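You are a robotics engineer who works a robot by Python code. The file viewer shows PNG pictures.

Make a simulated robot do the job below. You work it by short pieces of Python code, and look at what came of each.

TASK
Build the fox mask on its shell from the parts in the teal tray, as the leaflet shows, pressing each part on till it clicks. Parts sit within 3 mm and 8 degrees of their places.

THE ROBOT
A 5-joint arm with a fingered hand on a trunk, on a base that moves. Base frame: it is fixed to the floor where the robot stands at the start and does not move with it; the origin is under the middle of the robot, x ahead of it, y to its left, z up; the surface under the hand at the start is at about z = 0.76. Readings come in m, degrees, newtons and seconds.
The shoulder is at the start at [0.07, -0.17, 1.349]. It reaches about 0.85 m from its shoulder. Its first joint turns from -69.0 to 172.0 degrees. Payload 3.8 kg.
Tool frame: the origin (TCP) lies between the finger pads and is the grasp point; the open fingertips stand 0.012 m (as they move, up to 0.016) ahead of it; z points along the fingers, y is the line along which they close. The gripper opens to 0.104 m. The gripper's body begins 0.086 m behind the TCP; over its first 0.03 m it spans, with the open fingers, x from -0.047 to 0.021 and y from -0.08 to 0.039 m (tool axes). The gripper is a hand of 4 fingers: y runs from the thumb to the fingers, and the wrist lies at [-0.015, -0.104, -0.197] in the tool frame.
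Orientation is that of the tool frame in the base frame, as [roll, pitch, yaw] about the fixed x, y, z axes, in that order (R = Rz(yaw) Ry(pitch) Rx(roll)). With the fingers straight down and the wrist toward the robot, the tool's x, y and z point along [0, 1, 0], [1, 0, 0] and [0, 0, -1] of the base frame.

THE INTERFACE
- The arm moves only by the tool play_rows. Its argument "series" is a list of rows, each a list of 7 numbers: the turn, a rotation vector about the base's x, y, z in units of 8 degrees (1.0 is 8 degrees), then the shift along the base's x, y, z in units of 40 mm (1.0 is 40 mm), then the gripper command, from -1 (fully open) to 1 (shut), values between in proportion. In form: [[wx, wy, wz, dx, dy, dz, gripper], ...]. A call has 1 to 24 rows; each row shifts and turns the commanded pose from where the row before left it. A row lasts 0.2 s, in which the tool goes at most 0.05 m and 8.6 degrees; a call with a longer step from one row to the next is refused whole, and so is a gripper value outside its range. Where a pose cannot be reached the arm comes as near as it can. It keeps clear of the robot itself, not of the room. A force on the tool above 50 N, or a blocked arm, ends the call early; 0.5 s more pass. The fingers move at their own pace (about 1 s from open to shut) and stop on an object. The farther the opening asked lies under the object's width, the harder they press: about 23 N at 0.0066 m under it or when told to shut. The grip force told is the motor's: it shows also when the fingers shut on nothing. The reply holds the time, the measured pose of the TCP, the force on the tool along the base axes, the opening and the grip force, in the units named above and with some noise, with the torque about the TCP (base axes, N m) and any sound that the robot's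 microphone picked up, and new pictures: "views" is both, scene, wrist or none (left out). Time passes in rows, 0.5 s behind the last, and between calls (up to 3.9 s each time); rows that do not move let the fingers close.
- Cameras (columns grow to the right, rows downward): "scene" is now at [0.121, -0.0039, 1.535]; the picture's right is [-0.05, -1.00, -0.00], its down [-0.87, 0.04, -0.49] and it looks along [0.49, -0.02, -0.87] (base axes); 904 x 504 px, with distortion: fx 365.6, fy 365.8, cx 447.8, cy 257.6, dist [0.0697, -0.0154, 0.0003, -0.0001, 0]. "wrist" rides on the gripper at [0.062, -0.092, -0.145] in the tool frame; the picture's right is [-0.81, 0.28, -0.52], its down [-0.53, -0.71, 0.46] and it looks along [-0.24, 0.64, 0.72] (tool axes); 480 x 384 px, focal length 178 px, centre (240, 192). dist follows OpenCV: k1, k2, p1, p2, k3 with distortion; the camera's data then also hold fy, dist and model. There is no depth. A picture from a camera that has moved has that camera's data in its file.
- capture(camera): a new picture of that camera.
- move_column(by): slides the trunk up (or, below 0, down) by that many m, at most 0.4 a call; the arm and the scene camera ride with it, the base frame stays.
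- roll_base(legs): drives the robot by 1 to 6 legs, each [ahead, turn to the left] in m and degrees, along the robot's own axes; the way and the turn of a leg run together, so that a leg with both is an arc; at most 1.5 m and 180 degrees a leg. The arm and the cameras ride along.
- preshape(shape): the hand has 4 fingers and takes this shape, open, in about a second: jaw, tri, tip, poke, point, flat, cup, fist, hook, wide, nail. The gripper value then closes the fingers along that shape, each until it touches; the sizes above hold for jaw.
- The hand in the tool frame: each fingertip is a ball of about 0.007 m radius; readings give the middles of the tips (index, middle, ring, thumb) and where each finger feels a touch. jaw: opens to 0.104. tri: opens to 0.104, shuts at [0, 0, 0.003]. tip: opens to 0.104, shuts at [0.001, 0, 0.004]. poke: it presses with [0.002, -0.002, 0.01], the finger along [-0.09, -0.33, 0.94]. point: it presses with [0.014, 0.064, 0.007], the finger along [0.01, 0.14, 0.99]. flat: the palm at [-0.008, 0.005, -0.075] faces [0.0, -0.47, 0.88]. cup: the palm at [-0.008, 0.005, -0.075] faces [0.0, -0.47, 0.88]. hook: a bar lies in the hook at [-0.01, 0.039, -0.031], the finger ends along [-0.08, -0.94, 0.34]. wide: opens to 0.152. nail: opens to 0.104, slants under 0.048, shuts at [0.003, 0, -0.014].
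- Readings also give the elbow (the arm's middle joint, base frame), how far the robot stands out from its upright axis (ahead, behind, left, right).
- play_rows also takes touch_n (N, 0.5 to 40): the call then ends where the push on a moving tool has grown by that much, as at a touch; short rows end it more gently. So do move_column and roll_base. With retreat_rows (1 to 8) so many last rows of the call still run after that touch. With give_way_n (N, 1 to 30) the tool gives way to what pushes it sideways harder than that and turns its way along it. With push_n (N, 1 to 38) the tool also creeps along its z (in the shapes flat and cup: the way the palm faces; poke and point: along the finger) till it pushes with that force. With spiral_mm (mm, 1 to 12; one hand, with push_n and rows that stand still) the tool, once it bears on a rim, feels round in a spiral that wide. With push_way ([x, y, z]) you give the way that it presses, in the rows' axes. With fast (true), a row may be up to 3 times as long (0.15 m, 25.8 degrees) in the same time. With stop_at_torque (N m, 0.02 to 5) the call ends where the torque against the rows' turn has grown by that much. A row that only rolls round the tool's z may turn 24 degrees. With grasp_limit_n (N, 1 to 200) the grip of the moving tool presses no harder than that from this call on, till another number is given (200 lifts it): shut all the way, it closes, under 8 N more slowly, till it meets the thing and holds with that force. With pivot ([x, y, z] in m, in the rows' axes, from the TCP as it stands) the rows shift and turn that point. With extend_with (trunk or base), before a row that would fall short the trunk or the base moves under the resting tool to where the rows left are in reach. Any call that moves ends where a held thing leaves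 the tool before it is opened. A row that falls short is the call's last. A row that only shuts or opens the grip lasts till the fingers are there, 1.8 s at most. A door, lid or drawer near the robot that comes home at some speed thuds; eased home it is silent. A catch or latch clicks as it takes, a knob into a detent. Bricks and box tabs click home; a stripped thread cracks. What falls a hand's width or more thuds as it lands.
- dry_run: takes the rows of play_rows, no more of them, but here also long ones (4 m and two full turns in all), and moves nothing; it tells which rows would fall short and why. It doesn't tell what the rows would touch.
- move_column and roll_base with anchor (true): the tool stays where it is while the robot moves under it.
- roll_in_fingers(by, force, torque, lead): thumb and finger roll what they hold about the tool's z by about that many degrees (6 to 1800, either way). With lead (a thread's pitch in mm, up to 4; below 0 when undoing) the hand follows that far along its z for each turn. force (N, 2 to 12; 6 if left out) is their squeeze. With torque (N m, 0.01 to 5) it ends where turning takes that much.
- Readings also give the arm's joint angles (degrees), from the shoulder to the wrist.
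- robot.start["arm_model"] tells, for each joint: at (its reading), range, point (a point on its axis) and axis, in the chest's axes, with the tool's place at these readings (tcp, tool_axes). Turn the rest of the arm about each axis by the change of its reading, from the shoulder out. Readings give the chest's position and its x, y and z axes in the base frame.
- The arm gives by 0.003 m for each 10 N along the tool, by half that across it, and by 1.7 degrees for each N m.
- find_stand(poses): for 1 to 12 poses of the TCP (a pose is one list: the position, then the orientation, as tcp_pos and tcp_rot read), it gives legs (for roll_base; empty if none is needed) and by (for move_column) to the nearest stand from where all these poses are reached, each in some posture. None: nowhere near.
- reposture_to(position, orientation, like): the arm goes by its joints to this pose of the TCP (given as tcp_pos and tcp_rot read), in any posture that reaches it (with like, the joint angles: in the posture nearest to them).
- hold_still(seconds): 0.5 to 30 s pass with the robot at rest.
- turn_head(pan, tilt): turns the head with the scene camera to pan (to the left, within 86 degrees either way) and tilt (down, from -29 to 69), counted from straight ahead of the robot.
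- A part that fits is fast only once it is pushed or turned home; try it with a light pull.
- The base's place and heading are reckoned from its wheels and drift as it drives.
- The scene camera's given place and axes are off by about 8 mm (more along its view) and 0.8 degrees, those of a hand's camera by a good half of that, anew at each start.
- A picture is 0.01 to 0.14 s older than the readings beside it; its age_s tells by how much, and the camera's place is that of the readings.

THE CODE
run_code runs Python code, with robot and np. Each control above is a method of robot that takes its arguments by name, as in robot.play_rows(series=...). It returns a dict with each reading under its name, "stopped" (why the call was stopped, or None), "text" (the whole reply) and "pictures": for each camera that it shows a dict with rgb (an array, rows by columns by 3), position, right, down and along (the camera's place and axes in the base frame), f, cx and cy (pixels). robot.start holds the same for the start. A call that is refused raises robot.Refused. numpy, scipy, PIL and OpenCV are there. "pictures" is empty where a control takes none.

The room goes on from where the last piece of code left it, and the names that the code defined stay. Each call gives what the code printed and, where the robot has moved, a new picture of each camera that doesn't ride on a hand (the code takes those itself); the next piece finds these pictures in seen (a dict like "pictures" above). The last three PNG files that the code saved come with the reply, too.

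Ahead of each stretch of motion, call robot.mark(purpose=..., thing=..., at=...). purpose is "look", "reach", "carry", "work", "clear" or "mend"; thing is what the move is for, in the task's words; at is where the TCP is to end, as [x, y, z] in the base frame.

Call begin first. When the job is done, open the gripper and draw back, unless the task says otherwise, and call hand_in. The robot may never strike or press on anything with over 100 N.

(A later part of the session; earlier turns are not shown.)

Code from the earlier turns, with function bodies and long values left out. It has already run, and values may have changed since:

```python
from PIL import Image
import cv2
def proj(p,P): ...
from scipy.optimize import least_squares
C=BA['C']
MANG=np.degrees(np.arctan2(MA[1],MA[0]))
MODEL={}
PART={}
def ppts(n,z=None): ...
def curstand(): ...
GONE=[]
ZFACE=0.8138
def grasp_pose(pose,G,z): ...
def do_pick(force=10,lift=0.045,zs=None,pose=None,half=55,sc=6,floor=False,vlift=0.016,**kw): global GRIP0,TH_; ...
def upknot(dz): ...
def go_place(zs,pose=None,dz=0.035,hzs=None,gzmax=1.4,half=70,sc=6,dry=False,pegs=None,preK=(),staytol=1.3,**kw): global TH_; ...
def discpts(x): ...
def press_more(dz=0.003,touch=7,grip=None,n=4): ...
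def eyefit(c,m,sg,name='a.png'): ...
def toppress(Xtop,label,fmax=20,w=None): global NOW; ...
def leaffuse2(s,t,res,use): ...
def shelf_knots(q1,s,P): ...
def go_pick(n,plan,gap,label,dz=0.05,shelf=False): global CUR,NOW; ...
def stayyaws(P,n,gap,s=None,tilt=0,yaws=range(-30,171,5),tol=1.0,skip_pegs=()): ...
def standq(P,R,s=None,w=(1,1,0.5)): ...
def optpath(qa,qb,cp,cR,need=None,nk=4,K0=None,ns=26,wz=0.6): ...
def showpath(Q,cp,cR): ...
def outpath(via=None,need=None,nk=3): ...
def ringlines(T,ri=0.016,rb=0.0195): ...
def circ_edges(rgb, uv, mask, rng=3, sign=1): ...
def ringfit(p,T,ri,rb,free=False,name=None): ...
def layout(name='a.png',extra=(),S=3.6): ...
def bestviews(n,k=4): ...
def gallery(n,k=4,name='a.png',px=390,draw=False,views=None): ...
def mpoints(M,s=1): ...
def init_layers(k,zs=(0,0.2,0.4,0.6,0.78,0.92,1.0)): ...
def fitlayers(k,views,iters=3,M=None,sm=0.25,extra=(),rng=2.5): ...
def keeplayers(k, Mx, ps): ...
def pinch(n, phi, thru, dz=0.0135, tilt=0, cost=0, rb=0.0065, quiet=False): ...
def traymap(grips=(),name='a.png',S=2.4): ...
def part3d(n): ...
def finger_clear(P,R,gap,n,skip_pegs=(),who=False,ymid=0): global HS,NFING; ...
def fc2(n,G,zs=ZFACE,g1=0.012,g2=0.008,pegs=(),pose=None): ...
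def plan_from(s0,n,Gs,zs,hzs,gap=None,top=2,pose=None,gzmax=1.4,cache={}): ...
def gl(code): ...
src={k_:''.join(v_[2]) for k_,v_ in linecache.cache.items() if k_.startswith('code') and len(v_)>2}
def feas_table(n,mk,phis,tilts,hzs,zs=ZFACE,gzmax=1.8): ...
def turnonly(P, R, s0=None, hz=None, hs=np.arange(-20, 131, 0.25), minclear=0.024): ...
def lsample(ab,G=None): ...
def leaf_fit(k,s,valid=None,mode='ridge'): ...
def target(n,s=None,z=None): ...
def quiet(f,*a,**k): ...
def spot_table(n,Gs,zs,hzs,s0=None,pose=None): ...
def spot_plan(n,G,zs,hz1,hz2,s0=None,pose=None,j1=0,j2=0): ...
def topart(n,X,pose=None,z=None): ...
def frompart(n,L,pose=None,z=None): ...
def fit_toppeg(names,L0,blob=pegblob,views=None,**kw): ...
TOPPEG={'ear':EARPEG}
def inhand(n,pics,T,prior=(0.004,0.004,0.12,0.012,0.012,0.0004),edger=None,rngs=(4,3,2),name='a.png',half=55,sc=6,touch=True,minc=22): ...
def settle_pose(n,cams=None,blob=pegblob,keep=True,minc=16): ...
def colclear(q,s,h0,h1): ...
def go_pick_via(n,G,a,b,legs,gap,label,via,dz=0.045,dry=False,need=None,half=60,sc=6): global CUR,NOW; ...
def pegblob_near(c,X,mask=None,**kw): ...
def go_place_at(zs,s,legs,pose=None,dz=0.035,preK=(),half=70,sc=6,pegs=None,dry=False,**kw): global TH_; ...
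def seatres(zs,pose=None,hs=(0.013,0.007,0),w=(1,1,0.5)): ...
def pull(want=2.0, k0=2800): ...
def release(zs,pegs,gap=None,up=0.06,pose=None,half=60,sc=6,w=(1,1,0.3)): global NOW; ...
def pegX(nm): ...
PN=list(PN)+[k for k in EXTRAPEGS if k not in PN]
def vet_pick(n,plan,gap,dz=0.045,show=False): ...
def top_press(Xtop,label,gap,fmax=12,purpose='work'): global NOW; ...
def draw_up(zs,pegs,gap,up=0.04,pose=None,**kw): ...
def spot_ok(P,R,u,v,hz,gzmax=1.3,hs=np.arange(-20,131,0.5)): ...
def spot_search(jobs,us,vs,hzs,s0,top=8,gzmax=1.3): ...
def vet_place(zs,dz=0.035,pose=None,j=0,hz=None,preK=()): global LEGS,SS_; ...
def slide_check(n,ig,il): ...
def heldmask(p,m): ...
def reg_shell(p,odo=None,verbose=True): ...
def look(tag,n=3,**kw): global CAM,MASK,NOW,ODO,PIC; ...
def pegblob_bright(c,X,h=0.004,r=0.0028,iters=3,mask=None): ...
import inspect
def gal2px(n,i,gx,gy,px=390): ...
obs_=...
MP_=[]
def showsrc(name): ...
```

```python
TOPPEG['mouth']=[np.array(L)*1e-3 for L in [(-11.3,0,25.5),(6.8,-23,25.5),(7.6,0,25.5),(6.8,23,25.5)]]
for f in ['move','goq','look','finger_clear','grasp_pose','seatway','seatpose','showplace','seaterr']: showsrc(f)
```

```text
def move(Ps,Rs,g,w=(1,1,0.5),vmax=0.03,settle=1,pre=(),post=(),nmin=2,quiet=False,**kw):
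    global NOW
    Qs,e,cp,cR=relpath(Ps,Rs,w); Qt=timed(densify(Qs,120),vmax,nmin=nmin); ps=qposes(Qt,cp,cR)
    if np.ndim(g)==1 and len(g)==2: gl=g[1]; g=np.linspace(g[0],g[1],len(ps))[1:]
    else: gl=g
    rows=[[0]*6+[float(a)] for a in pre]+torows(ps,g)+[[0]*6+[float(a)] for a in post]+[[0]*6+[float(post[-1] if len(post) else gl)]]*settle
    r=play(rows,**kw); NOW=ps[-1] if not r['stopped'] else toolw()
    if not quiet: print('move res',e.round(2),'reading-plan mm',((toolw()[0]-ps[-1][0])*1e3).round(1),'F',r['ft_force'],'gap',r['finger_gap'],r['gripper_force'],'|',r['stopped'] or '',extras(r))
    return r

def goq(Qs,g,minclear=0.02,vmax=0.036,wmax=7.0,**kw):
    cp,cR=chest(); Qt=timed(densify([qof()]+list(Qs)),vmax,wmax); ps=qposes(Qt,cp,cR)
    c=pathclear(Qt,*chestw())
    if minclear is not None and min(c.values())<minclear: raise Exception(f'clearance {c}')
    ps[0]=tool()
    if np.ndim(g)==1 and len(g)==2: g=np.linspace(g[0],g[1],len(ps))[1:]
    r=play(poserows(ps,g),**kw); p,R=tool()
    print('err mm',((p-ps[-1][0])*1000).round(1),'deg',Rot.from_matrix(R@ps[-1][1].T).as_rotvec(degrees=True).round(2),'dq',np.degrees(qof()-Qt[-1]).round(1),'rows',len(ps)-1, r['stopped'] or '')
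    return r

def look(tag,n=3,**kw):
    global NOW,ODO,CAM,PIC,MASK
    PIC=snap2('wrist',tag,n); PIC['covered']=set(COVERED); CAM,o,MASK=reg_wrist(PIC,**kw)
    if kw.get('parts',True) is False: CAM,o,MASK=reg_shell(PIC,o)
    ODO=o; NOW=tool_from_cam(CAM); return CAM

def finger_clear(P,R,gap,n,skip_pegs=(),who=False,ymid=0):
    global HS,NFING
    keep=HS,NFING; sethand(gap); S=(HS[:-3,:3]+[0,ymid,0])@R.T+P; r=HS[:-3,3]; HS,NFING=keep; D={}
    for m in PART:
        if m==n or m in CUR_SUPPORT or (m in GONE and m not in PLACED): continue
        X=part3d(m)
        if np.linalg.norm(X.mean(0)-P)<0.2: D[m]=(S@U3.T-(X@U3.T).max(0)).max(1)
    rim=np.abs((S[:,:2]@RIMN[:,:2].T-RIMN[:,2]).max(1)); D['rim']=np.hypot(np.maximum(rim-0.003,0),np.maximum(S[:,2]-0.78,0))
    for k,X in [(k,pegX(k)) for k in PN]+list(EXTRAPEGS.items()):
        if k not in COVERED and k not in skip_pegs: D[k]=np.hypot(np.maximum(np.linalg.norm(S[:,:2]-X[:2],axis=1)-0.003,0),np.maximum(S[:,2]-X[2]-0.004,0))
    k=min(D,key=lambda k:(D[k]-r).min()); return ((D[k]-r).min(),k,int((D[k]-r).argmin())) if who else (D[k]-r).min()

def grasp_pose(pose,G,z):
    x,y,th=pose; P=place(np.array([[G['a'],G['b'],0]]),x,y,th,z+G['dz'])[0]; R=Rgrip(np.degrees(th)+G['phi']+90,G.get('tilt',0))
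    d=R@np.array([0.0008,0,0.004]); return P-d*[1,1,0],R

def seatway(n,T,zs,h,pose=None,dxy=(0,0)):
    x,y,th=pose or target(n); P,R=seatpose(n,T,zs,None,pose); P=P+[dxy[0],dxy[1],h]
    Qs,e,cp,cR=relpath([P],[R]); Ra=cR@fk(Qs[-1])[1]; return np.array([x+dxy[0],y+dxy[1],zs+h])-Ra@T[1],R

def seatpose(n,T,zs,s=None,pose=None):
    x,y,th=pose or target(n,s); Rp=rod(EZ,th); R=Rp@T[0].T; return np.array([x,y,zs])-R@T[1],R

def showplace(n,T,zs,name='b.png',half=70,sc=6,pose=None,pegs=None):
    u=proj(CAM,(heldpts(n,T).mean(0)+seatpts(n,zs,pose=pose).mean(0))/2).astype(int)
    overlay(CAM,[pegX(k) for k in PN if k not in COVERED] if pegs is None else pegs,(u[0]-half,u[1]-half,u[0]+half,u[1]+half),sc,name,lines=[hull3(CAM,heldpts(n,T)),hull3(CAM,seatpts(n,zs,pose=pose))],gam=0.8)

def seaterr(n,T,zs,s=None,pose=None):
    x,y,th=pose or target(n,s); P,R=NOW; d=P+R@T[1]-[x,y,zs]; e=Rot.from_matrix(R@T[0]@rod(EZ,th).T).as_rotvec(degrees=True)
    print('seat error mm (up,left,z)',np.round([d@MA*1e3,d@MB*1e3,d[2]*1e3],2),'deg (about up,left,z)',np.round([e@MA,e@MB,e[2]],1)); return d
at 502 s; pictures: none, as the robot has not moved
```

```python
p_=robot.capture(camera='scene'); im_=p_['pictures']['scene']['rgb'] if 'pictures' in p_ else p_['rgb']
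Image.fromarray(cv2.resize(im_,None,fx=1.8,fy=1.8,interpolation=cv2.INTER_CUBIC)).save('a.png')
for f in ['traymap','layout','check_seat','check_part','turnonly','candidates']: showsrc(f)
print(curstand(), GONE, PN)
```

```text
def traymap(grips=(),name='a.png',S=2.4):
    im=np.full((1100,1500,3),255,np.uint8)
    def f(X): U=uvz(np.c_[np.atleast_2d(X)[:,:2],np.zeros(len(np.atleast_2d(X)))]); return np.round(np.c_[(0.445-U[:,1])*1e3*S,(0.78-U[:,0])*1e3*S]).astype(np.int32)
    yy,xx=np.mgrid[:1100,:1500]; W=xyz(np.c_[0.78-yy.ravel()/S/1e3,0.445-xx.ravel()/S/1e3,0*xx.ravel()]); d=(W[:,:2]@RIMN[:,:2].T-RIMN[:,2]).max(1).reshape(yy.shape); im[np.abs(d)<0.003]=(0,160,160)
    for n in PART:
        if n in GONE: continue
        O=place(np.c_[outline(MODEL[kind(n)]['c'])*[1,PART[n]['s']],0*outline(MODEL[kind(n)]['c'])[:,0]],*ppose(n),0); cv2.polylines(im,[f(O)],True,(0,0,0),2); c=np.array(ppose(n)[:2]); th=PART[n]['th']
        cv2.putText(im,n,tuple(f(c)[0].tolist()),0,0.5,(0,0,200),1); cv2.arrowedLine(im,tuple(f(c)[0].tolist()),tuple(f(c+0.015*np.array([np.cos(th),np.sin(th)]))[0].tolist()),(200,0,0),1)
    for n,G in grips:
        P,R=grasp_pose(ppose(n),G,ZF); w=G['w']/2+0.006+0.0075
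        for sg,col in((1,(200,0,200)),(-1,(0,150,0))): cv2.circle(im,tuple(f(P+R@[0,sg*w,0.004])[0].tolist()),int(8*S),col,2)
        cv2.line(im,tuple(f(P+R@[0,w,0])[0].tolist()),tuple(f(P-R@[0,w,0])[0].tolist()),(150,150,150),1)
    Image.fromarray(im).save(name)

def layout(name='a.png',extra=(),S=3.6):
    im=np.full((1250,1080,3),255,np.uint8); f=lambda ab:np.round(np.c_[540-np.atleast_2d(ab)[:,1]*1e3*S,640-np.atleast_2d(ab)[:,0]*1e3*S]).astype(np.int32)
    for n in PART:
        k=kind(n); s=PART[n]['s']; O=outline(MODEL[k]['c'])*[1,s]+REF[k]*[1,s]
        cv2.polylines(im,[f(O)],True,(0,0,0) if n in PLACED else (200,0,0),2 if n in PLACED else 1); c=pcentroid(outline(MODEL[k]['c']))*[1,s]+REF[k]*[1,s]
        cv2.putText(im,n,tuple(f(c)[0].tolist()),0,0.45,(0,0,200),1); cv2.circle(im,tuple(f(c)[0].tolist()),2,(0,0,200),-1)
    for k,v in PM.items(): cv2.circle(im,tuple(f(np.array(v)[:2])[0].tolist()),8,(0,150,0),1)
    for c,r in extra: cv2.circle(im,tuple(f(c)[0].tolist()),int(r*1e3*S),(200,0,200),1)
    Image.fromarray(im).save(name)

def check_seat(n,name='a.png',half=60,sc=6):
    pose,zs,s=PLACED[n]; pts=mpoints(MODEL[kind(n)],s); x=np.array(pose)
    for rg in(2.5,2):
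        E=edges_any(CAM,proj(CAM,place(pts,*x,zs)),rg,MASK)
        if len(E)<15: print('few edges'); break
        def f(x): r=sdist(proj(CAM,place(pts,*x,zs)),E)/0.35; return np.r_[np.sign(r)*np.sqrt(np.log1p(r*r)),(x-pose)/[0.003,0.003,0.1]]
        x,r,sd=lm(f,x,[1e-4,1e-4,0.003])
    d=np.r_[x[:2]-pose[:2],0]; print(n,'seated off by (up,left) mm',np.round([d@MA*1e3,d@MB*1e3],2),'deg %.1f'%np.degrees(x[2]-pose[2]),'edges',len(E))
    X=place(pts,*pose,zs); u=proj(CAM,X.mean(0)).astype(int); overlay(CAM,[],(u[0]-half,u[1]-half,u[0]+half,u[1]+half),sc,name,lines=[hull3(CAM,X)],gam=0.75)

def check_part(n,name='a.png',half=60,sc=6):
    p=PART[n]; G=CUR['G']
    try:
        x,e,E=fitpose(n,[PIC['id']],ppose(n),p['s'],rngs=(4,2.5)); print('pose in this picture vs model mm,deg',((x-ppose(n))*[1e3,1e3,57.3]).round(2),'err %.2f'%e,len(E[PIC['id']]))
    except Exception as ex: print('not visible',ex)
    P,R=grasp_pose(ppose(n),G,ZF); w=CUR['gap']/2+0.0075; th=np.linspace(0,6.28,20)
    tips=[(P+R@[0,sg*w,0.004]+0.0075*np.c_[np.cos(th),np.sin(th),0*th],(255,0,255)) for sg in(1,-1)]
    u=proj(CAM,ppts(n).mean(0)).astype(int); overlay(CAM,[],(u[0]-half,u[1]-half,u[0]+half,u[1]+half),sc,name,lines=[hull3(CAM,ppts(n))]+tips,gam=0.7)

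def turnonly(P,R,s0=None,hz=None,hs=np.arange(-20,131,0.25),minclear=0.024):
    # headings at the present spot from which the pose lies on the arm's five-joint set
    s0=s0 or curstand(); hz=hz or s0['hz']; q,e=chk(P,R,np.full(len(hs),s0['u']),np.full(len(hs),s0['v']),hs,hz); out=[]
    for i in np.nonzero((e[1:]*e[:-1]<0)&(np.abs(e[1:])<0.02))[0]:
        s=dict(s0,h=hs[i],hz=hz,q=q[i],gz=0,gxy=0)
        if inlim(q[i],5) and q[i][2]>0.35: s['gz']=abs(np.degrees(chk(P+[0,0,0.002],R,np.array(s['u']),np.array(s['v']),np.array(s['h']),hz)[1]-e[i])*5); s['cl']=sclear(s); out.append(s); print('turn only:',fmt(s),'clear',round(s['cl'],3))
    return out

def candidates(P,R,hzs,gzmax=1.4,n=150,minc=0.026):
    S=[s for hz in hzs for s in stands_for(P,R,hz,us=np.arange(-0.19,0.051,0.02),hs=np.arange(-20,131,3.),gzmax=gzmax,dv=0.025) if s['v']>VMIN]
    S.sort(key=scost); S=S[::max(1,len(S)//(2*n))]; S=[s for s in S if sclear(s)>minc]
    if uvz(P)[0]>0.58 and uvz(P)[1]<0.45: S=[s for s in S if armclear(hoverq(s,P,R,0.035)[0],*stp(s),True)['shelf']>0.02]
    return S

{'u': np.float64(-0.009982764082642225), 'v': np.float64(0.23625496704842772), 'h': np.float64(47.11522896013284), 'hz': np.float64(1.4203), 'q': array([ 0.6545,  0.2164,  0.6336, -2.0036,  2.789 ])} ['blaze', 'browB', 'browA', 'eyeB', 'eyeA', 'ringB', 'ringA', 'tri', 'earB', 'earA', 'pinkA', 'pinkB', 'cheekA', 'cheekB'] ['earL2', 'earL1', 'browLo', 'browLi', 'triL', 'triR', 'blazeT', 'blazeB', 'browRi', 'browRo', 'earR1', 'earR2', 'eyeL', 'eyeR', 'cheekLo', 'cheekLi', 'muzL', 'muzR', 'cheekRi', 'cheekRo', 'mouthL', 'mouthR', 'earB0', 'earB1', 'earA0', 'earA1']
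at 502 s; pictures: a.png
```

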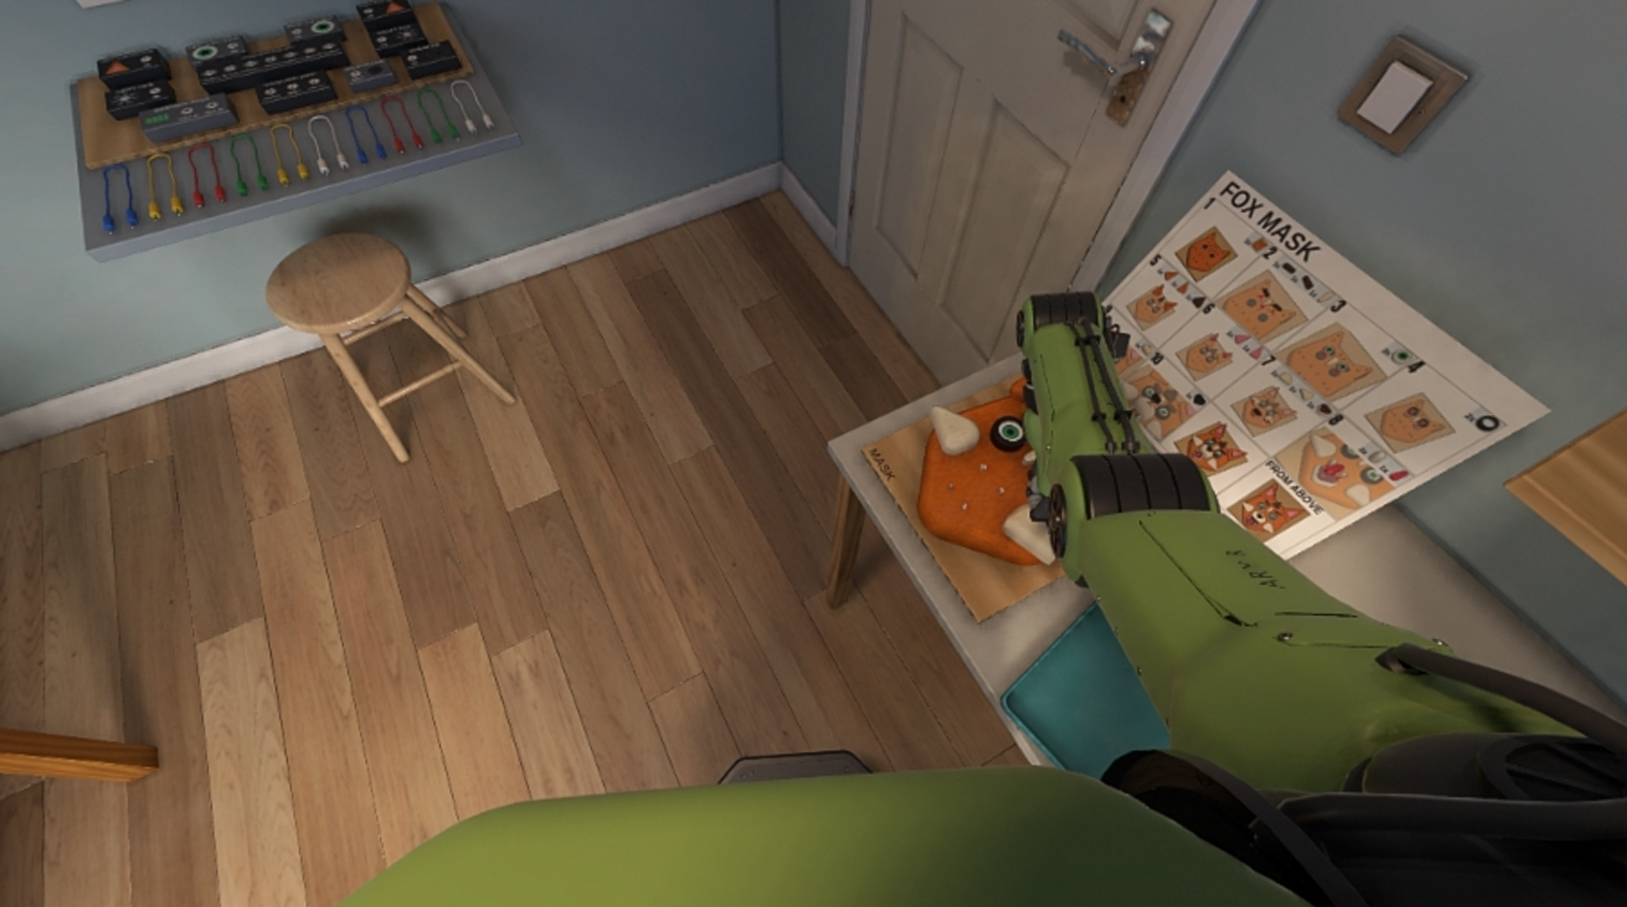

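```python
Gm=[pinch('mouth',phi,thru,dz=dz) for phi,thru,dz in [(0,(0,0),0.016),(180,(0,0),0.016),(45,(0,0.002),0.016),(-45,(0,-0.002),0.016),(90,(0.005,0),0.016),(50,(0.0,0.008),0.016),(48,(0.0053,0.0186),0.016),(-48,(0.0053,-0.0186),0.016)]]
for G in Gm: fc2('mouth',G,pegs=('mouthL','mouthR'))
traymap([('mouth',Gm[0]),('mouth',Gm[6])],'a.png',S=2.4); layout('b.png')
print(np.degrees(PART['mouth']['th']), MANG)
```

```text
mouth phi 0 width 57.7 contact angles [0. 0.] centroid off the line -0.0
mouth phi 180 width 57.7 contact angles [ 0. -0.] centroid off the line 0.0
mouth phi 45 width 64.5 contact angles [-19.   0.] centroid off the line -1.2
mouth phi -45 width 64.5 contact angles [19.  0.] centroid off the line 1.2
mouth phi 90 width 75.8 contact angles [0. 0.] centroid off the line 5.3
mouth phi 50 width 66.1 contact angles [-5.  5.] centroid off the line -4.9
mouth phi 48 width 65.8 contact angles [1. 3.] centroid off the line -8.3
mouth phi -48 width 65.8 contact angles [-1. -3.] centroid off the line 8.3
    mouth 0 0 pick 25.8 muzzle 4  place 16.3 muzR 0
    mouth 180 0 pick 18.2 muzzle 8  place 15.1 muzL 2
    mouth 45 0 pick 30.3 rim 3  place 11.7 cheekA 3
    mouth -45 0 pick 8.5 rim 5  place 13.5 cheekB 3
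    mouth 90 0 pick 6.6 rim 3  place 12.9 cheekB 5
    mouth 50 0 pick 22.6 rim 3  place 7.3 cheekA 3
    mouth 48 0 pick 21.3 rim 3  place 6.7 cheekA 3
    mouth -48 0 pick 9.6 rim 5  place 8.1 cheekB 3
-117.164233969598 -17.825797717348475
at 502 s; pictures: a.png, b.png
```

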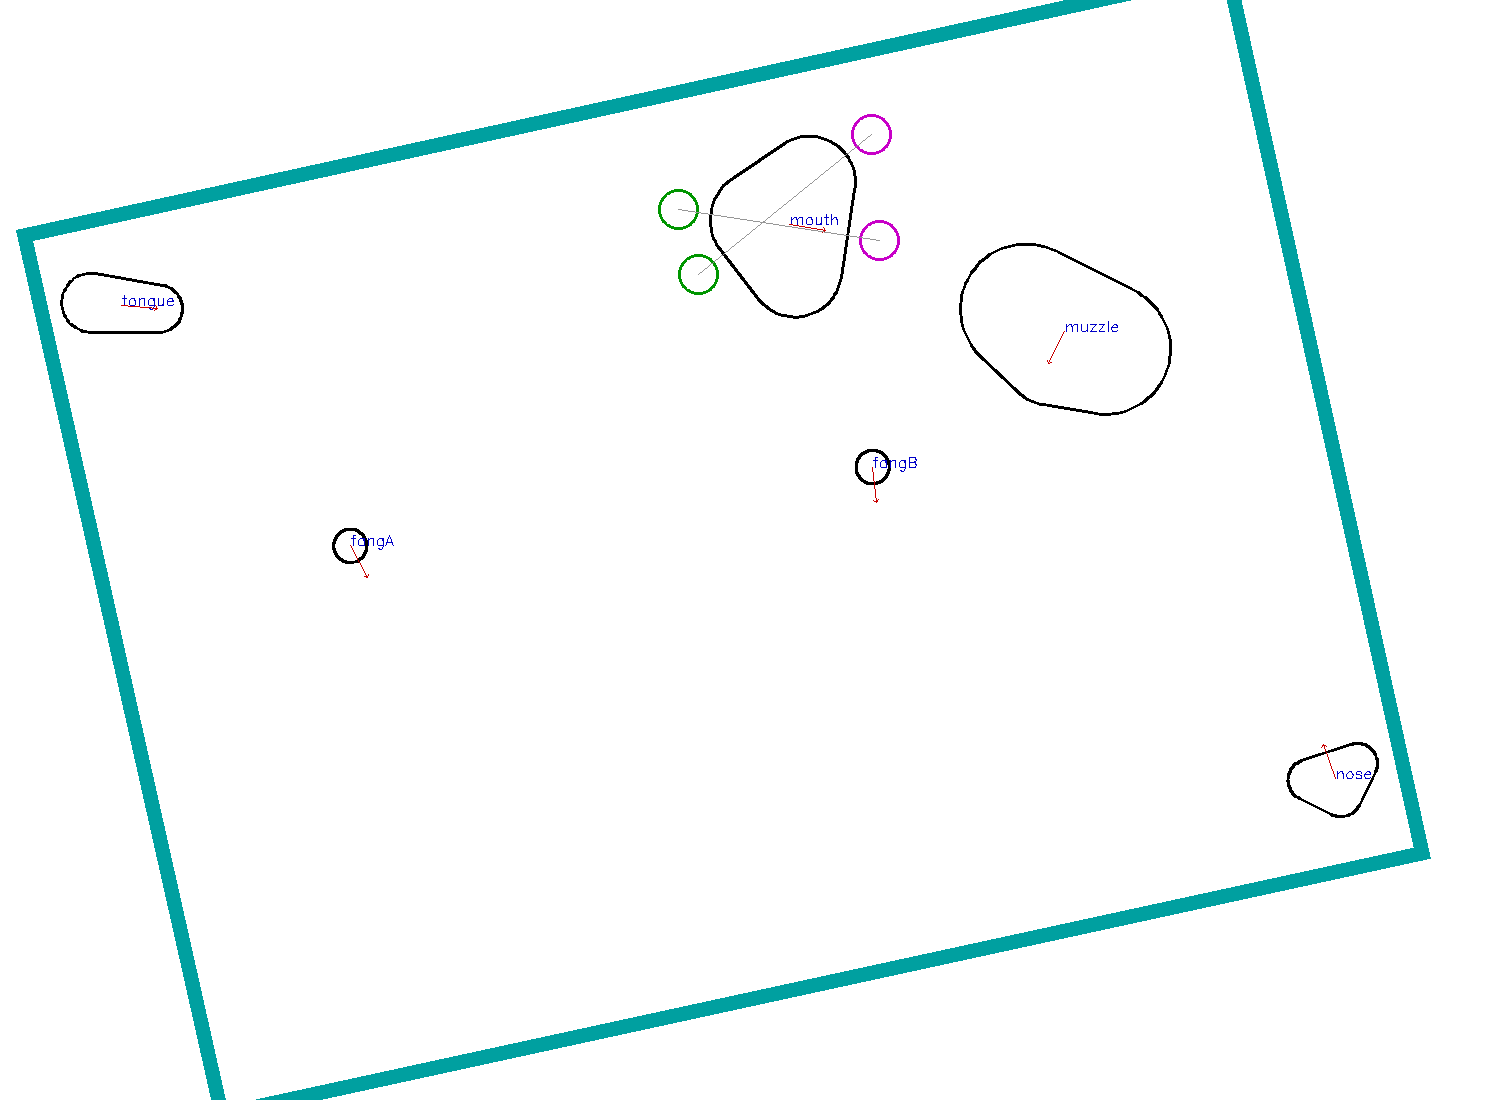

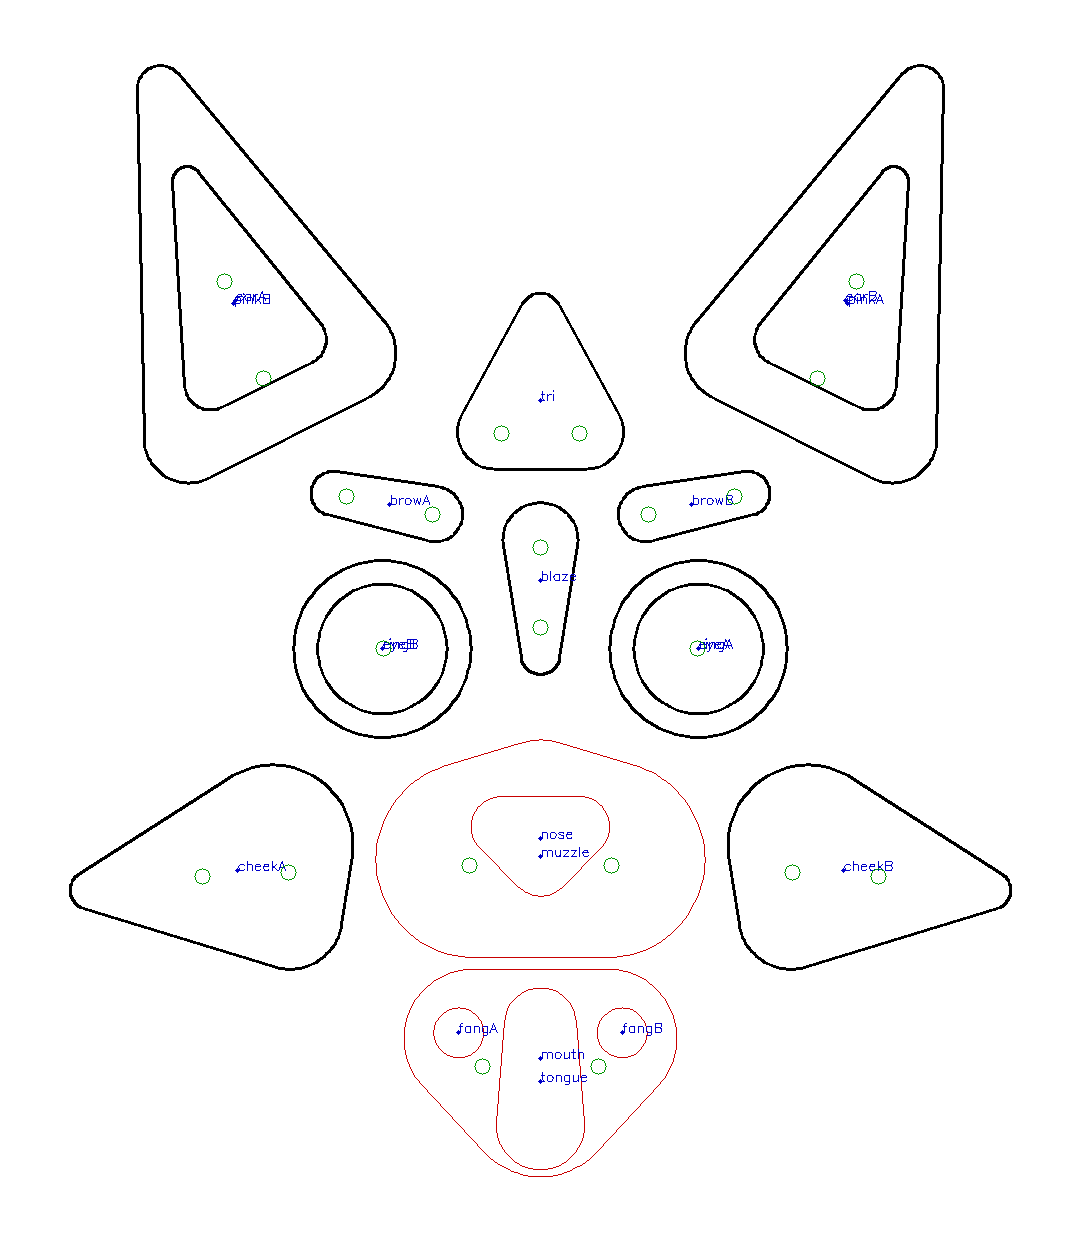

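```python
import time; t0_=time.time()
Gs_=[pinch('mouth',0,(0,0),dz=0.016,tilt=t,quiet=True) for t in(0,8,14)]+[pinch('mouth',47,(0,0.006),dz=0.016,tilt=t,quiet=(t!=0)) for t in(0,8,-6)]
out_=plan_from(curstand(),'mouth',Gs_,ZFACE,(1.26,1.34,1.42),top=8); print(time.time()-t0_)
```

```text
mouth phi 47 width 65.5 contact angles [-9.  2.] centroid off the line -3.9
   no pick mouth 0 0
mouth 0.79 phi 47 tilt 8 
   pick  u 0.050 v 0.301 h 31 hz 1.42 gz 1.09 gxy 0.68 q [ -7.  38.  54. -48. 108.] [[-0.01, -17.99], [0.1, 1.87]] 
   place u 0.050 v 0.294 h 46 hz 1.42 gz 0.11 gxy 1.10 q [-11.   6.  95. -46.  23.] [[-0.01, 15.0]]
mouth 1.07 phi 47 tilt 0 
   pick  u -0.070 v 0.123 h 37 hz 1.26 gz 0.96 gxy 1.95 q [ 24.  41.  51. -80.  88.] [[-0.09, -2.99], [-0.04, -7.13]] 
   place u -0.090 v 0.091 h 52 hz 1.26 gz 0.23 gxy 1.29 q [ 29.  14.  75. -69.  20.] [[-0.04, 15.0]]
mouth 1.32 phi 47 tilt -6 
   pick  u -0.070 v 0.091 h 43 hz 1.26 gz 1.21 gxy 2.76 q [ 28.  43.  41. -81.  86.] [[-0.1, 6.01], [-0.06, -10.13]] 
   place u -0.050 v 0.139 h 61 hz 1.26 gz 0.54 gxy 1.60 q [ 13.  24.  96. -80.  31.] [[0.05, 18.0]]
mouth 1.42 phi 0 tilt 14 
   pick  u -0.050 v 0.174 h 37 hz 1.26 gz 1.02 gxy 2.42 q [ 25.  41.  46. -94. 133.] [[-0.07, -10.12]] 
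   place u -0.110 v 0.100 h 70 hz 1.26 gz 0.81 gxy 1.58 q [ 11.  37.  87. -84.  90.] [[-0.11, -2.99], [0.02, 35.99]]
mouth 2.01 phi 0 tilt 8 
   pick  u 0.010 v 0.124 h 40 hz 1.34 gz 1.40 gxy 2.30 q [ 25.  34.  36. -89. 137.] [[0.0, 34.75], [-0.11, 0.0], [0.0, -41.87]] 
   place u -0.030 v 0.061 h 85 hz 1.34 gz 1.02 gxy 1.40 q [  4.  38.  78. -82. 103.] [[-0.09, 9.01], [0.02, 35.99]]
112.15411329269409
at 502 s; pictures: none, as the robot has not moved
```

```python
Gs_=[pinch('mouth',phi,thru,dz=0.016,tilt=t,quiet=True) for phi,thru in[(0,(0,0)),(47,(0,0.006))] for t in(0,5,10,15)]
spot_table('mouth',Gs_,ZFACE,(1.26,1.34,1.38,1.42))
for f in ['spot_search','sclear','transport','do_transport']: showsrc(f)
```

```text
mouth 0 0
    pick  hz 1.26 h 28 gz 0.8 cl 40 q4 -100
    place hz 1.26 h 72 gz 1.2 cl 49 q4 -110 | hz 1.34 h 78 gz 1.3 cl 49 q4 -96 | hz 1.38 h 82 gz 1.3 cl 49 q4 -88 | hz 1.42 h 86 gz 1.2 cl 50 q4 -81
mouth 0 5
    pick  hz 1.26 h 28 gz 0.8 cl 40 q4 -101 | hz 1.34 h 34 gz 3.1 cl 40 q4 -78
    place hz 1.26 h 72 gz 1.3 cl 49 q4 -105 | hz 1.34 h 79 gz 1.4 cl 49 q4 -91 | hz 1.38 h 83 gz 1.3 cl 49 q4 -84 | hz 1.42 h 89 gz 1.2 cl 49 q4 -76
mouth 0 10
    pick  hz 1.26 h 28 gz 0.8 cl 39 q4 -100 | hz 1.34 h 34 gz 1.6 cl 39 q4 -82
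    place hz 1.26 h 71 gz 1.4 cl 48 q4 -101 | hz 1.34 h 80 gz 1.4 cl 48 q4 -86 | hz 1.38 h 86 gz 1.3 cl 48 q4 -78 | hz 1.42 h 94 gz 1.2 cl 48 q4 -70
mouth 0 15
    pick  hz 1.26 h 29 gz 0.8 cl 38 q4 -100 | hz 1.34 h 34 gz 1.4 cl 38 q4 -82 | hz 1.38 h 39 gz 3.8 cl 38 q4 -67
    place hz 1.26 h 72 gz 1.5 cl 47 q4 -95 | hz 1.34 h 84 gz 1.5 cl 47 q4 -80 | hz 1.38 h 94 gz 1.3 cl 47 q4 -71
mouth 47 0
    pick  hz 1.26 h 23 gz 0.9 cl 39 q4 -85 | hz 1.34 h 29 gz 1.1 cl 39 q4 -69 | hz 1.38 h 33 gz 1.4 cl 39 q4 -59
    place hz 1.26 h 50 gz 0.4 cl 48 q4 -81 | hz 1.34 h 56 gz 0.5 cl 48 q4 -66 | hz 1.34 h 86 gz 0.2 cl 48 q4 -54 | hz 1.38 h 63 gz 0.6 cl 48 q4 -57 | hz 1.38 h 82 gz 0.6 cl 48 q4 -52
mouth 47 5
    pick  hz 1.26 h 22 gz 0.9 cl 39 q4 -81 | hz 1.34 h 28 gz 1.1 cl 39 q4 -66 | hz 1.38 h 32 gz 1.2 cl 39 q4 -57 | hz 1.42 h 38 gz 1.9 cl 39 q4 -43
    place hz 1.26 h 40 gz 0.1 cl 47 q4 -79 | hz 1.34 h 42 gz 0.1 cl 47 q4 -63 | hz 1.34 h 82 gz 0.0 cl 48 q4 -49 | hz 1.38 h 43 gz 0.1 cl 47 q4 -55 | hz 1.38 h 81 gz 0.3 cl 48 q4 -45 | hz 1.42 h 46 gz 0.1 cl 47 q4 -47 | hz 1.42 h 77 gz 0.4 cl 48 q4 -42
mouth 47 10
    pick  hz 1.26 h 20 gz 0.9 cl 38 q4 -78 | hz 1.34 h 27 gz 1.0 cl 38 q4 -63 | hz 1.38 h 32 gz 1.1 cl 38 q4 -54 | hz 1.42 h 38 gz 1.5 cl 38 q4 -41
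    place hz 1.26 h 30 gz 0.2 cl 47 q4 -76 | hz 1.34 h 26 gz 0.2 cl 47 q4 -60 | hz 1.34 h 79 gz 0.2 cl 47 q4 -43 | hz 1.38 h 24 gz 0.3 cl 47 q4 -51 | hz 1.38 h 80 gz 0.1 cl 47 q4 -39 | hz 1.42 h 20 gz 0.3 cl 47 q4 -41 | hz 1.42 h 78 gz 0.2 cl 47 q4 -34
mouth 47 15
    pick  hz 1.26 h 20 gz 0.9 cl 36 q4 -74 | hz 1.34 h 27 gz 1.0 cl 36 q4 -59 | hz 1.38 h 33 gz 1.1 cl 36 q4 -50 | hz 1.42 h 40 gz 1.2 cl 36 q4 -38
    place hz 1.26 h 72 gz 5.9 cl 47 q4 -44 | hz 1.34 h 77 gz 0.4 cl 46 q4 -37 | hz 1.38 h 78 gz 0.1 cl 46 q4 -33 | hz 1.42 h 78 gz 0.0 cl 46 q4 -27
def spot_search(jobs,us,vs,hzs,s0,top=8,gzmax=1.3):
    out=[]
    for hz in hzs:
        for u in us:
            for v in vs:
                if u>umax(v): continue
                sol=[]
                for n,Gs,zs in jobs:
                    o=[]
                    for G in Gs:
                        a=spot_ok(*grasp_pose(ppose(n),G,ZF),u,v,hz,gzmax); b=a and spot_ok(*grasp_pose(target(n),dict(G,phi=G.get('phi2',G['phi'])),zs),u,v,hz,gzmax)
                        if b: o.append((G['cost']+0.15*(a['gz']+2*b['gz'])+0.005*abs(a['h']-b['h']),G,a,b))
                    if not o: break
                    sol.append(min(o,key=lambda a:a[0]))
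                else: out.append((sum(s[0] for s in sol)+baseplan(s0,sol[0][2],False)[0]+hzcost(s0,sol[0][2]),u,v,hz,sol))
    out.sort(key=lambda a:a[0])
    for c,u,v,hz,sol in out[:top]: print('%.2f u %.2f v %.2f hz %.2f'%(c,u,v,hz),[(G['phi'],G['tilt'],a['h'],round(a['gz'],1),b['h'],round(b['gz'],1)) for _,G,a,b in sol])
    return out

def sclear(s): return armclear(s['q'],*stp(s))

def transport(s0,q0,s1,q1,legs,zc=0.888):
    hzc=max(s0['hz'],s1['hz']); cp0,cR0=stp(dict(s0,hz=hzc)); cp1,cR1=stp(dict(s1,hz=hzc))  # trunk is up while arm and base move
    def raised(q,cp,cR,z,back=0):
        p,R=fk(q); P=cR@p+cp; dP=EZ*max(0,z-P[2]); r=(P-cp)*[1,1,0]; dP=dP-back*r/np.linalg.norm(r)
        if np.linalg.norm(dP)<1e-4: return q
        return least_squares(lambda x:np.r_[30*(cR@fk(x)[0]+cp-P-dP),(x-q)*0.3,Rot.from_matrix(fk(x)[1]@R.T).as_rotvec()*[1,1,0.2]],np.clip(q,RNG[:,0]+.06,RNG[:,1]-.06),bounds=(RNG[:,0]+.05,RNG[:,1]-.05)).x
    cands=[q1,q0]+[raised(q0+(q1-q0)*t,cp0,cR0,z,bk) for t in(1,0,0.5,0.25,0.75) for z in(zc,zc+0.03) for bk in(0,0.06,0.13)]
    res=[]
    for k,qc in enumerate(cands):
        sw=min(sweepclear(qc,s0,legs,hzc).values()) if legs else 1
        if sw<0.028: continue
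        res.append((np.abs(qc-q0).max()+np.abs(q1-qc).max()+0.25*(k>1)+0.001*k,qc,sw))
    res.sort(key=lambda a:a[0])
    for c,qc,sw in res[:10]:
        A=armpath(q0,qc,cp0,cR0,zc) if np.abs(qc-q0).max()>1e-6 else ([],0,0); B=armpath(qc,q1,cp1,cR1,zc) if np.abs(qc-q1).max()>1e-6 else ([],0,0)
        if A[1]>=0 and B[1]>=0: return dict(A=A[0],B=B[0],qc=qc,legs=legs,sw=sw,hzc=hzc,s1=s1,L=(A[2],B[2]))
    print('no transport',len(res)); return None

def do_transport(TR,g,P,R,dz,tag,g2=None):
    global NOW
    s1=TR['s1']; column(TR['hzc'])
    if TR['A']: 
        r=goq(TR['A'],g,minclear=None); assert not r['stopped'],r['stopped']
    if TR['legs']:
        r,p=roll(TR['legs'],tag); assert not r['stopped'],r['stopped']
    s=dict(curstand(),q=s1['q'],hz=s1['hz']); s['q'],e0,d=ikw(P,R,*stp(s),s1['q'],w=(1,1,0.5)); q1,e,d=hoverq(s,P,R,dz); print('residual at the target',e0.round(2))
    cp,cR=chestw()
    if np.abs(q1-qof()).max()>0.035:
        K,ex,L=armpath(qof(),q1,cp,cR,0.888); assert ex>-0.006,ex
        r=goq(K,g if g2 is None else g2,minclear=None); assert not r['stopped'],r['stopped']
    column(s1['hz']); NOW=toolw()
at 502 s; pictures: none, as the robot has not moved
```

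```python
for t,hz in[(4,1.38),(6,1.38),(4,1.34),(5,1.40)]:
    G=pinch('mouth',49,(0,0.007),dz=0.016,tilt=t); fc2('mouth',G,pegs=('mouthL','mouthR'))
    try:
        plan=spot_plan('mouth',G,ZFACE,hz,hz); print('OK?',vet_pick('mouth',plan,G['w']+0.014))
    except Exception as ex: print('fail',ex)
M=MODEL['mouth']; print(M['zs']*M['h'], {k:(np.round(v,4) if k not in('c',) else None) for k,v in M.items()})
showsrc('mpoints')
```

```text
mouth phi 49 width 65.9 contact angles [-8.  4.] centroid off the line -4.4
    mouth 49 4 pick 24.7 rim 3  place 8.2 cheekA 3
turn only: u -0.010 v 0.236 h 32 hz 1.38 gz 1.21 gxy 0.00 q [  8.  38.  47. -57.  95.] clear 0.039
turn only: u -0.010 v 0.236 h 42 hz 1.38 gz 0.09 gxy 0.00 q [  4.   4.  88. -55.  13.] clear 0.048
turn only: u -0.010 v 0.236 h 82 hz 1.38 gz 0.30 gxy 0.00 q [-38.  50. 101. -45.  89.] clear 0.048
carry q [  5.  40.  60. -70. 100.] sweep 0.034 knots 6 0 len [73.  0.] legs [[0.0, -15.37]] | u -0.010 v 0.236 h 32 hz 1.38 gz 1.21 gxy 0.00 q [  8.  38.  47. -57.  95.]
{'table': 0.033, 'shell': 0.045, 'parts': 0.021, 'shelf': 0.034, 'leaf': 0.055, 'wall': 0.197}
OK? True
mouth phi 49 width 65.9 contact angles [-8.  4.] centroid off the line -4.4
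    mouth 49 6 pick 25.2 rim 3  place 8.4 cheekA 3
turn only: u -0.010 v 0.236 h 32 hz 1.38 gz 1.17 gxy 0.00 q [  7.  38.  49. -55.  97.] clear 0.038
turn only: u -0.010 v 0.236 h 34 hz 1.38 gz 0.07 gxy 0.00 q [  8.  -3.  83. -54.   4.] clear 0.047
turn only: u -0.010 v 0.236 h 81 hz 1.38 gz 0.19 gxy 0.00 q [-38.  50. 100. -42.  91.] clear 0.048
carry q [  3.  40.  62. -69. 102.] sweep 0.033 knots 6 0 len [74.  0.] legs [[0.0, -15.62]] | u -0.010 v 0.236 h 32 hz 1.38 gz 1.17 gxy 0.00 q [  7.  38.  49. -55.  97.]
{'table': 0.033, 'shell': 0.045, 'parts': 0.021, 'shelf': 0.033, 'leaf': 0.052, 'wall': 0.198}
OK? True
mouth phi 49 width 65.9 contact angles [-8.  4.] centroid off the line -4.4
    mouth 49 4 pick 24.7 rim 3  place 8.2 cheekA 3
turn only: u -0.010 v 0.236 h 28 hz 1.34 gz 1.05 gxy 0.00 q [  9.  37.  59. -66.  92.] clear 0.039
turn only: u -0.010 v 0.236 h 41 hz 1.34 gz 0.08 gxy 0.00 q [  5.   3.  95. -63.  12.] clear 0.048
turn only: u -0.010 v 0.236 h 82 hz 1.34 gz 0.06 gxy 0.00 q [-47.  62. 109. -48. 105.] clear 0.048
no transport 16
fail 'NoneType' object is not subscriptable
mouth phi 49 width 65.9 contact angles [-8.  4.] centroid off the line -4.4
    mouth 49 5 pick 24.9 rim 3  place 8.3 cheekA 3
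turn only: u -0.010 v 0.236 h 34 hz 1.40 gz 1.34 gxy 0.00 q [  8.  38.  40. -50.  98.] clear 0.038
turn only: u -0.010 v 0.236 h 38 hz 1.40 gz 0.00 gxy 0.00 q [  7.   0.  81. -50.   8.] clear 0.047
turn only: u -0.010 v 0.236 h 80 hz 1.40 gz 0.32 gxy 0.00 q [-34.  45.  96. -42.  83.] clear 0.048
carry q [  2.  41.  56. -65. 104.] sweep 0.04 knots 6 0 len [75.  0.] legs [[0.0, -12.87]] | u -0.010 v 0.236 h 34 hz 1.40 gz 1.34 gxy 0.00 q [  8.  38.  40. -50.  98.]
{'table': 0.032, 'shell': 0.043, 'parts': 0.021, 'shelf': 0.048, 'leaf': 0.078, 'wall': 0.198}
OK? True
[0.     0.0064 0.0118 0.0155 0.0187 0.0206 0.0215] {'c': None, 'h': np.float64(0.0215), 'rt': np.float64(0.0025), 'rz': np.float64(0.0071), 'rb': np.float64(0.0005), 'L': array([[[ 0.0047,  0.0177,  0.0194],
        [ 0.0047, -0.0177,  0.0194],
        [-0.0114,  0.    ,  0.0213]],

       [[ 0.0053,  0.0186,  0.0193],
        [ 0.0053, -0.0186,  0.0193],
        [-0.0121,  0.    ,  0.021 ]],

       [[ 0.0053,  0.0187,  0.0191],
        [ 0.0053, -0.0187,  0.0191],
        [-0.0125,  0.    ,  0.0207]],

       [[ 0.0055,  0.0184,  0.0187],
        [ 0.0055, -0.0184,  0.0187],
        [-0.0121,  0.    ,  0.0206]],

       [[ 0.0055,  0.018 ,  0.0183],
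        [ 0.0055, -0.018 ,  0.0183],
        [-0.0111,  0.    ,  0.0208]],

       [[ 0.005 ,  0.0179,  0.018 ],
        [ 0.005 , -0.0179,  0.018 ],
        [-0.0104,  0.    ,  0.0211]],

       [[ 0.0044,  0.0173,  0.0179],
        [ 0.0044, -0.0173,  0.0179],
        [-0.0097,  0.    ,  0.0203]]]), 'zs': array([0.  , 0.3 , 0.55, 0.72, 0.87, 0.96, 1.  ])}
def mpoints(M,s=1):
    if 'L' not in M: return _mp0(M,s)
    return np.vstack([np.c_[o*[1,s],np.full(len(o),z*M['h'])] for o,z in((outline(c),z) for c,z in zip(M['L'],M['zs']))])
at 502 s; pictures: none, as the robot has not moved
```

```python
G=pinch('mouth',49,(0,0.007),dz=0.0155,tilt=5); plan=spot_plan('mouth',G,ZFACE,1.40,1.40); gap=G['w']+0.016
if vet_pick('mouth',plan,gap): go_pick('mouth',plan,gap,'mouth',0.045)
```

```text
mouth phi 49 width 65.9 contact angles [-8.  4.] centroid off the line -4.4
turn only: u -0.010 v 0.236 h 34 hz 1.40 gz 1.35 gxy 0.00 q [  8.  38.  40. -50.  98.] clear 0.038
turn only: u -0.010 v 0.236 h 38 hz 1.40 gz 0.00 gxy 0.00 q [  7.   0.  81. -50.   8.] clear 0.047
turn only: u -0.010 v 0.236 h 80 hz 1.40 gz 0.32 gxy 0.00 q [-33.  45.  96. -42.  83.] clear 0.047
carry q [  2.  41.  56. -65. 104.] sweep 0.04 knots 6 0 len [75.  0.] legs [[0.0, -12.87]] | u -0.010 v 0.236 h 34 hz 1.40 gz 1.35 gxy 0.00 q [  8.  38.  40. -50.  98.]
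{'table': 0.032, 'shell': 0.043, 'parts': 0.021, 'shelf': 0.048, 'leaf': 0.078, 'wall': 0.197}
carry q [  2.  41.  56. -65. 104.] sweep 0.04 knots 6 0 len [75.  0.] legs [[0.0, -12.87]] | u -0.010 v 0.236 h 34 hz 1.40 gz 1.35 gxy 0.00 q [  8.  38.  40. -50.  98.]
err mm [-0.2 -0.7 -1.6] deg [-0.07  0.31 -0.16] dq [ 0.2 -0.1 -0.3 -0.1 -0.1] rows 14 
scene reg n 128 e 0.05 shift mm -0.3 4.0 deg -0.12 | stand u -0.010 v 0.240 h 34.2
residual at the target [-0.09 -0.03 -0.05]
column -0.021 
reg 161 x [ 1.48 -1.44  0.12 -0.    0.01 -0.04] parts 2 leaf 0 pegs 0 res [0.22]
pose in this picture vs model mm,deg [-0.11 -0.06  0.82] err 0.20 91
at 508 s; pictures: scene, a.png
```

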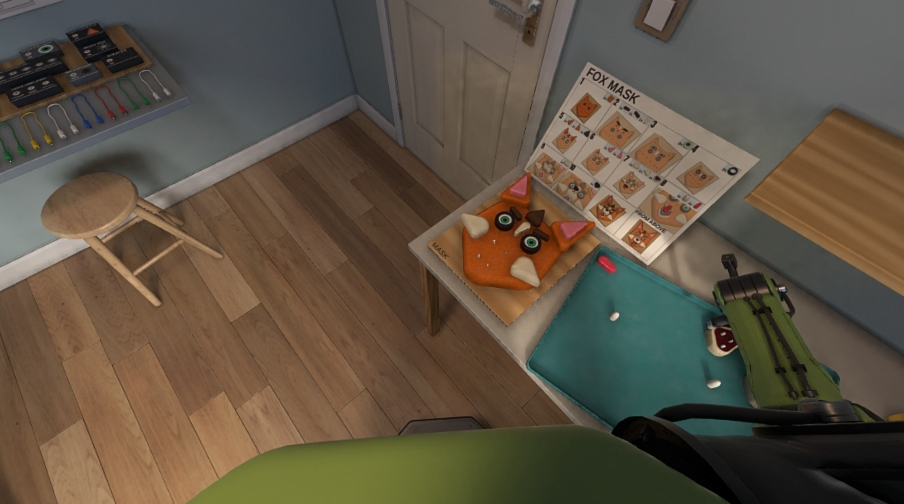

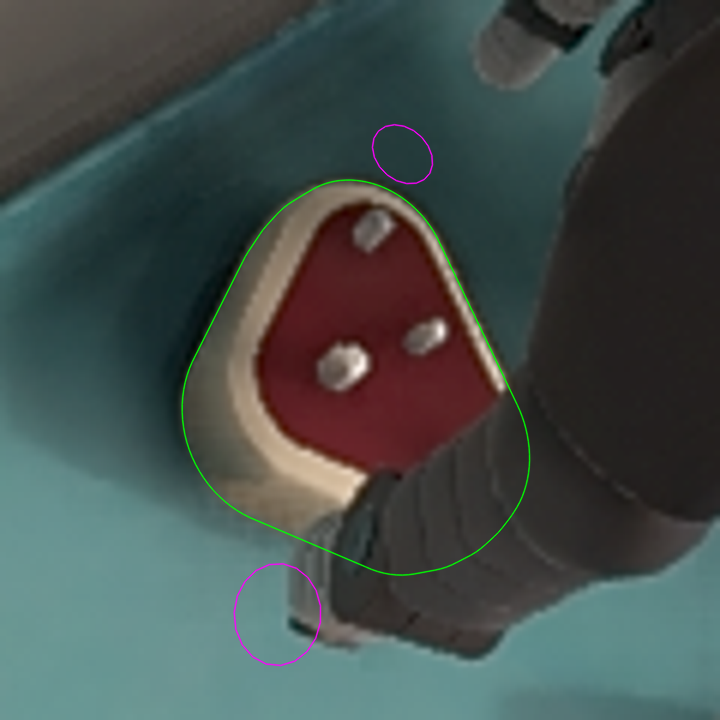

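```python
do_pick(12,0.045,half=75,sc=5)
```

```text
move res [0.08 0.02 0.05] reading-plan mm [-1.  -1.7 -0.9] F [-0.3, -0.2, -0.8] gap 0.0806 0.0 |  {"joints allow a turn about the tool's z of": [10.0, -10.0]}
grip 0.0585 12.1 [-0.3, 0.9, -0.2] [[0.0013, 0.0315, 0.0052], None, None, [-0.0013, -0.0324, 0.0037]] 
reg 162 x [-0.12  1.1  -0.06  0.02 -0.01 -0.81] parts 1 leaf 0 pegs 0 res [0.47]
tool above floor mm [15.4 14.4 15.5]
move res [-3.57 -1.27 -3.68] reading-plan mm [ 0.7 -0.1 -2.2] F [0.0, -0.4, -0.6] gap 0.0585 12.1 |  {'touch': [[0.0012, 0.0323, 0.0049], None, None, [-0.0012, -0.0322, 0.0037]], "joints allow a turn about the tool's z of": [40.0, -20.0]}
reg 163 x [-0.3  -0.73  0.04  0.01 -0.   -0.34] parts 1 leaf 0 pegs 0 res [0.47]
inhand d [ 0.62  0.37  3.16 -0.05  0.52 -0.28] sd [0.08 0.21 0.41 0.43 0.4  0.3 ] n [104, 118] res [0.21, 0.24] touch [ 0.3 -0.9] pegs [[0.3, 0.0], [-0.2, -0.4], [0.2, 0.1], [-0.7, -0.5]]
part in tool mm [-3.2 -4.  15.1]
at 514 s; pictures: scene, a.png
```

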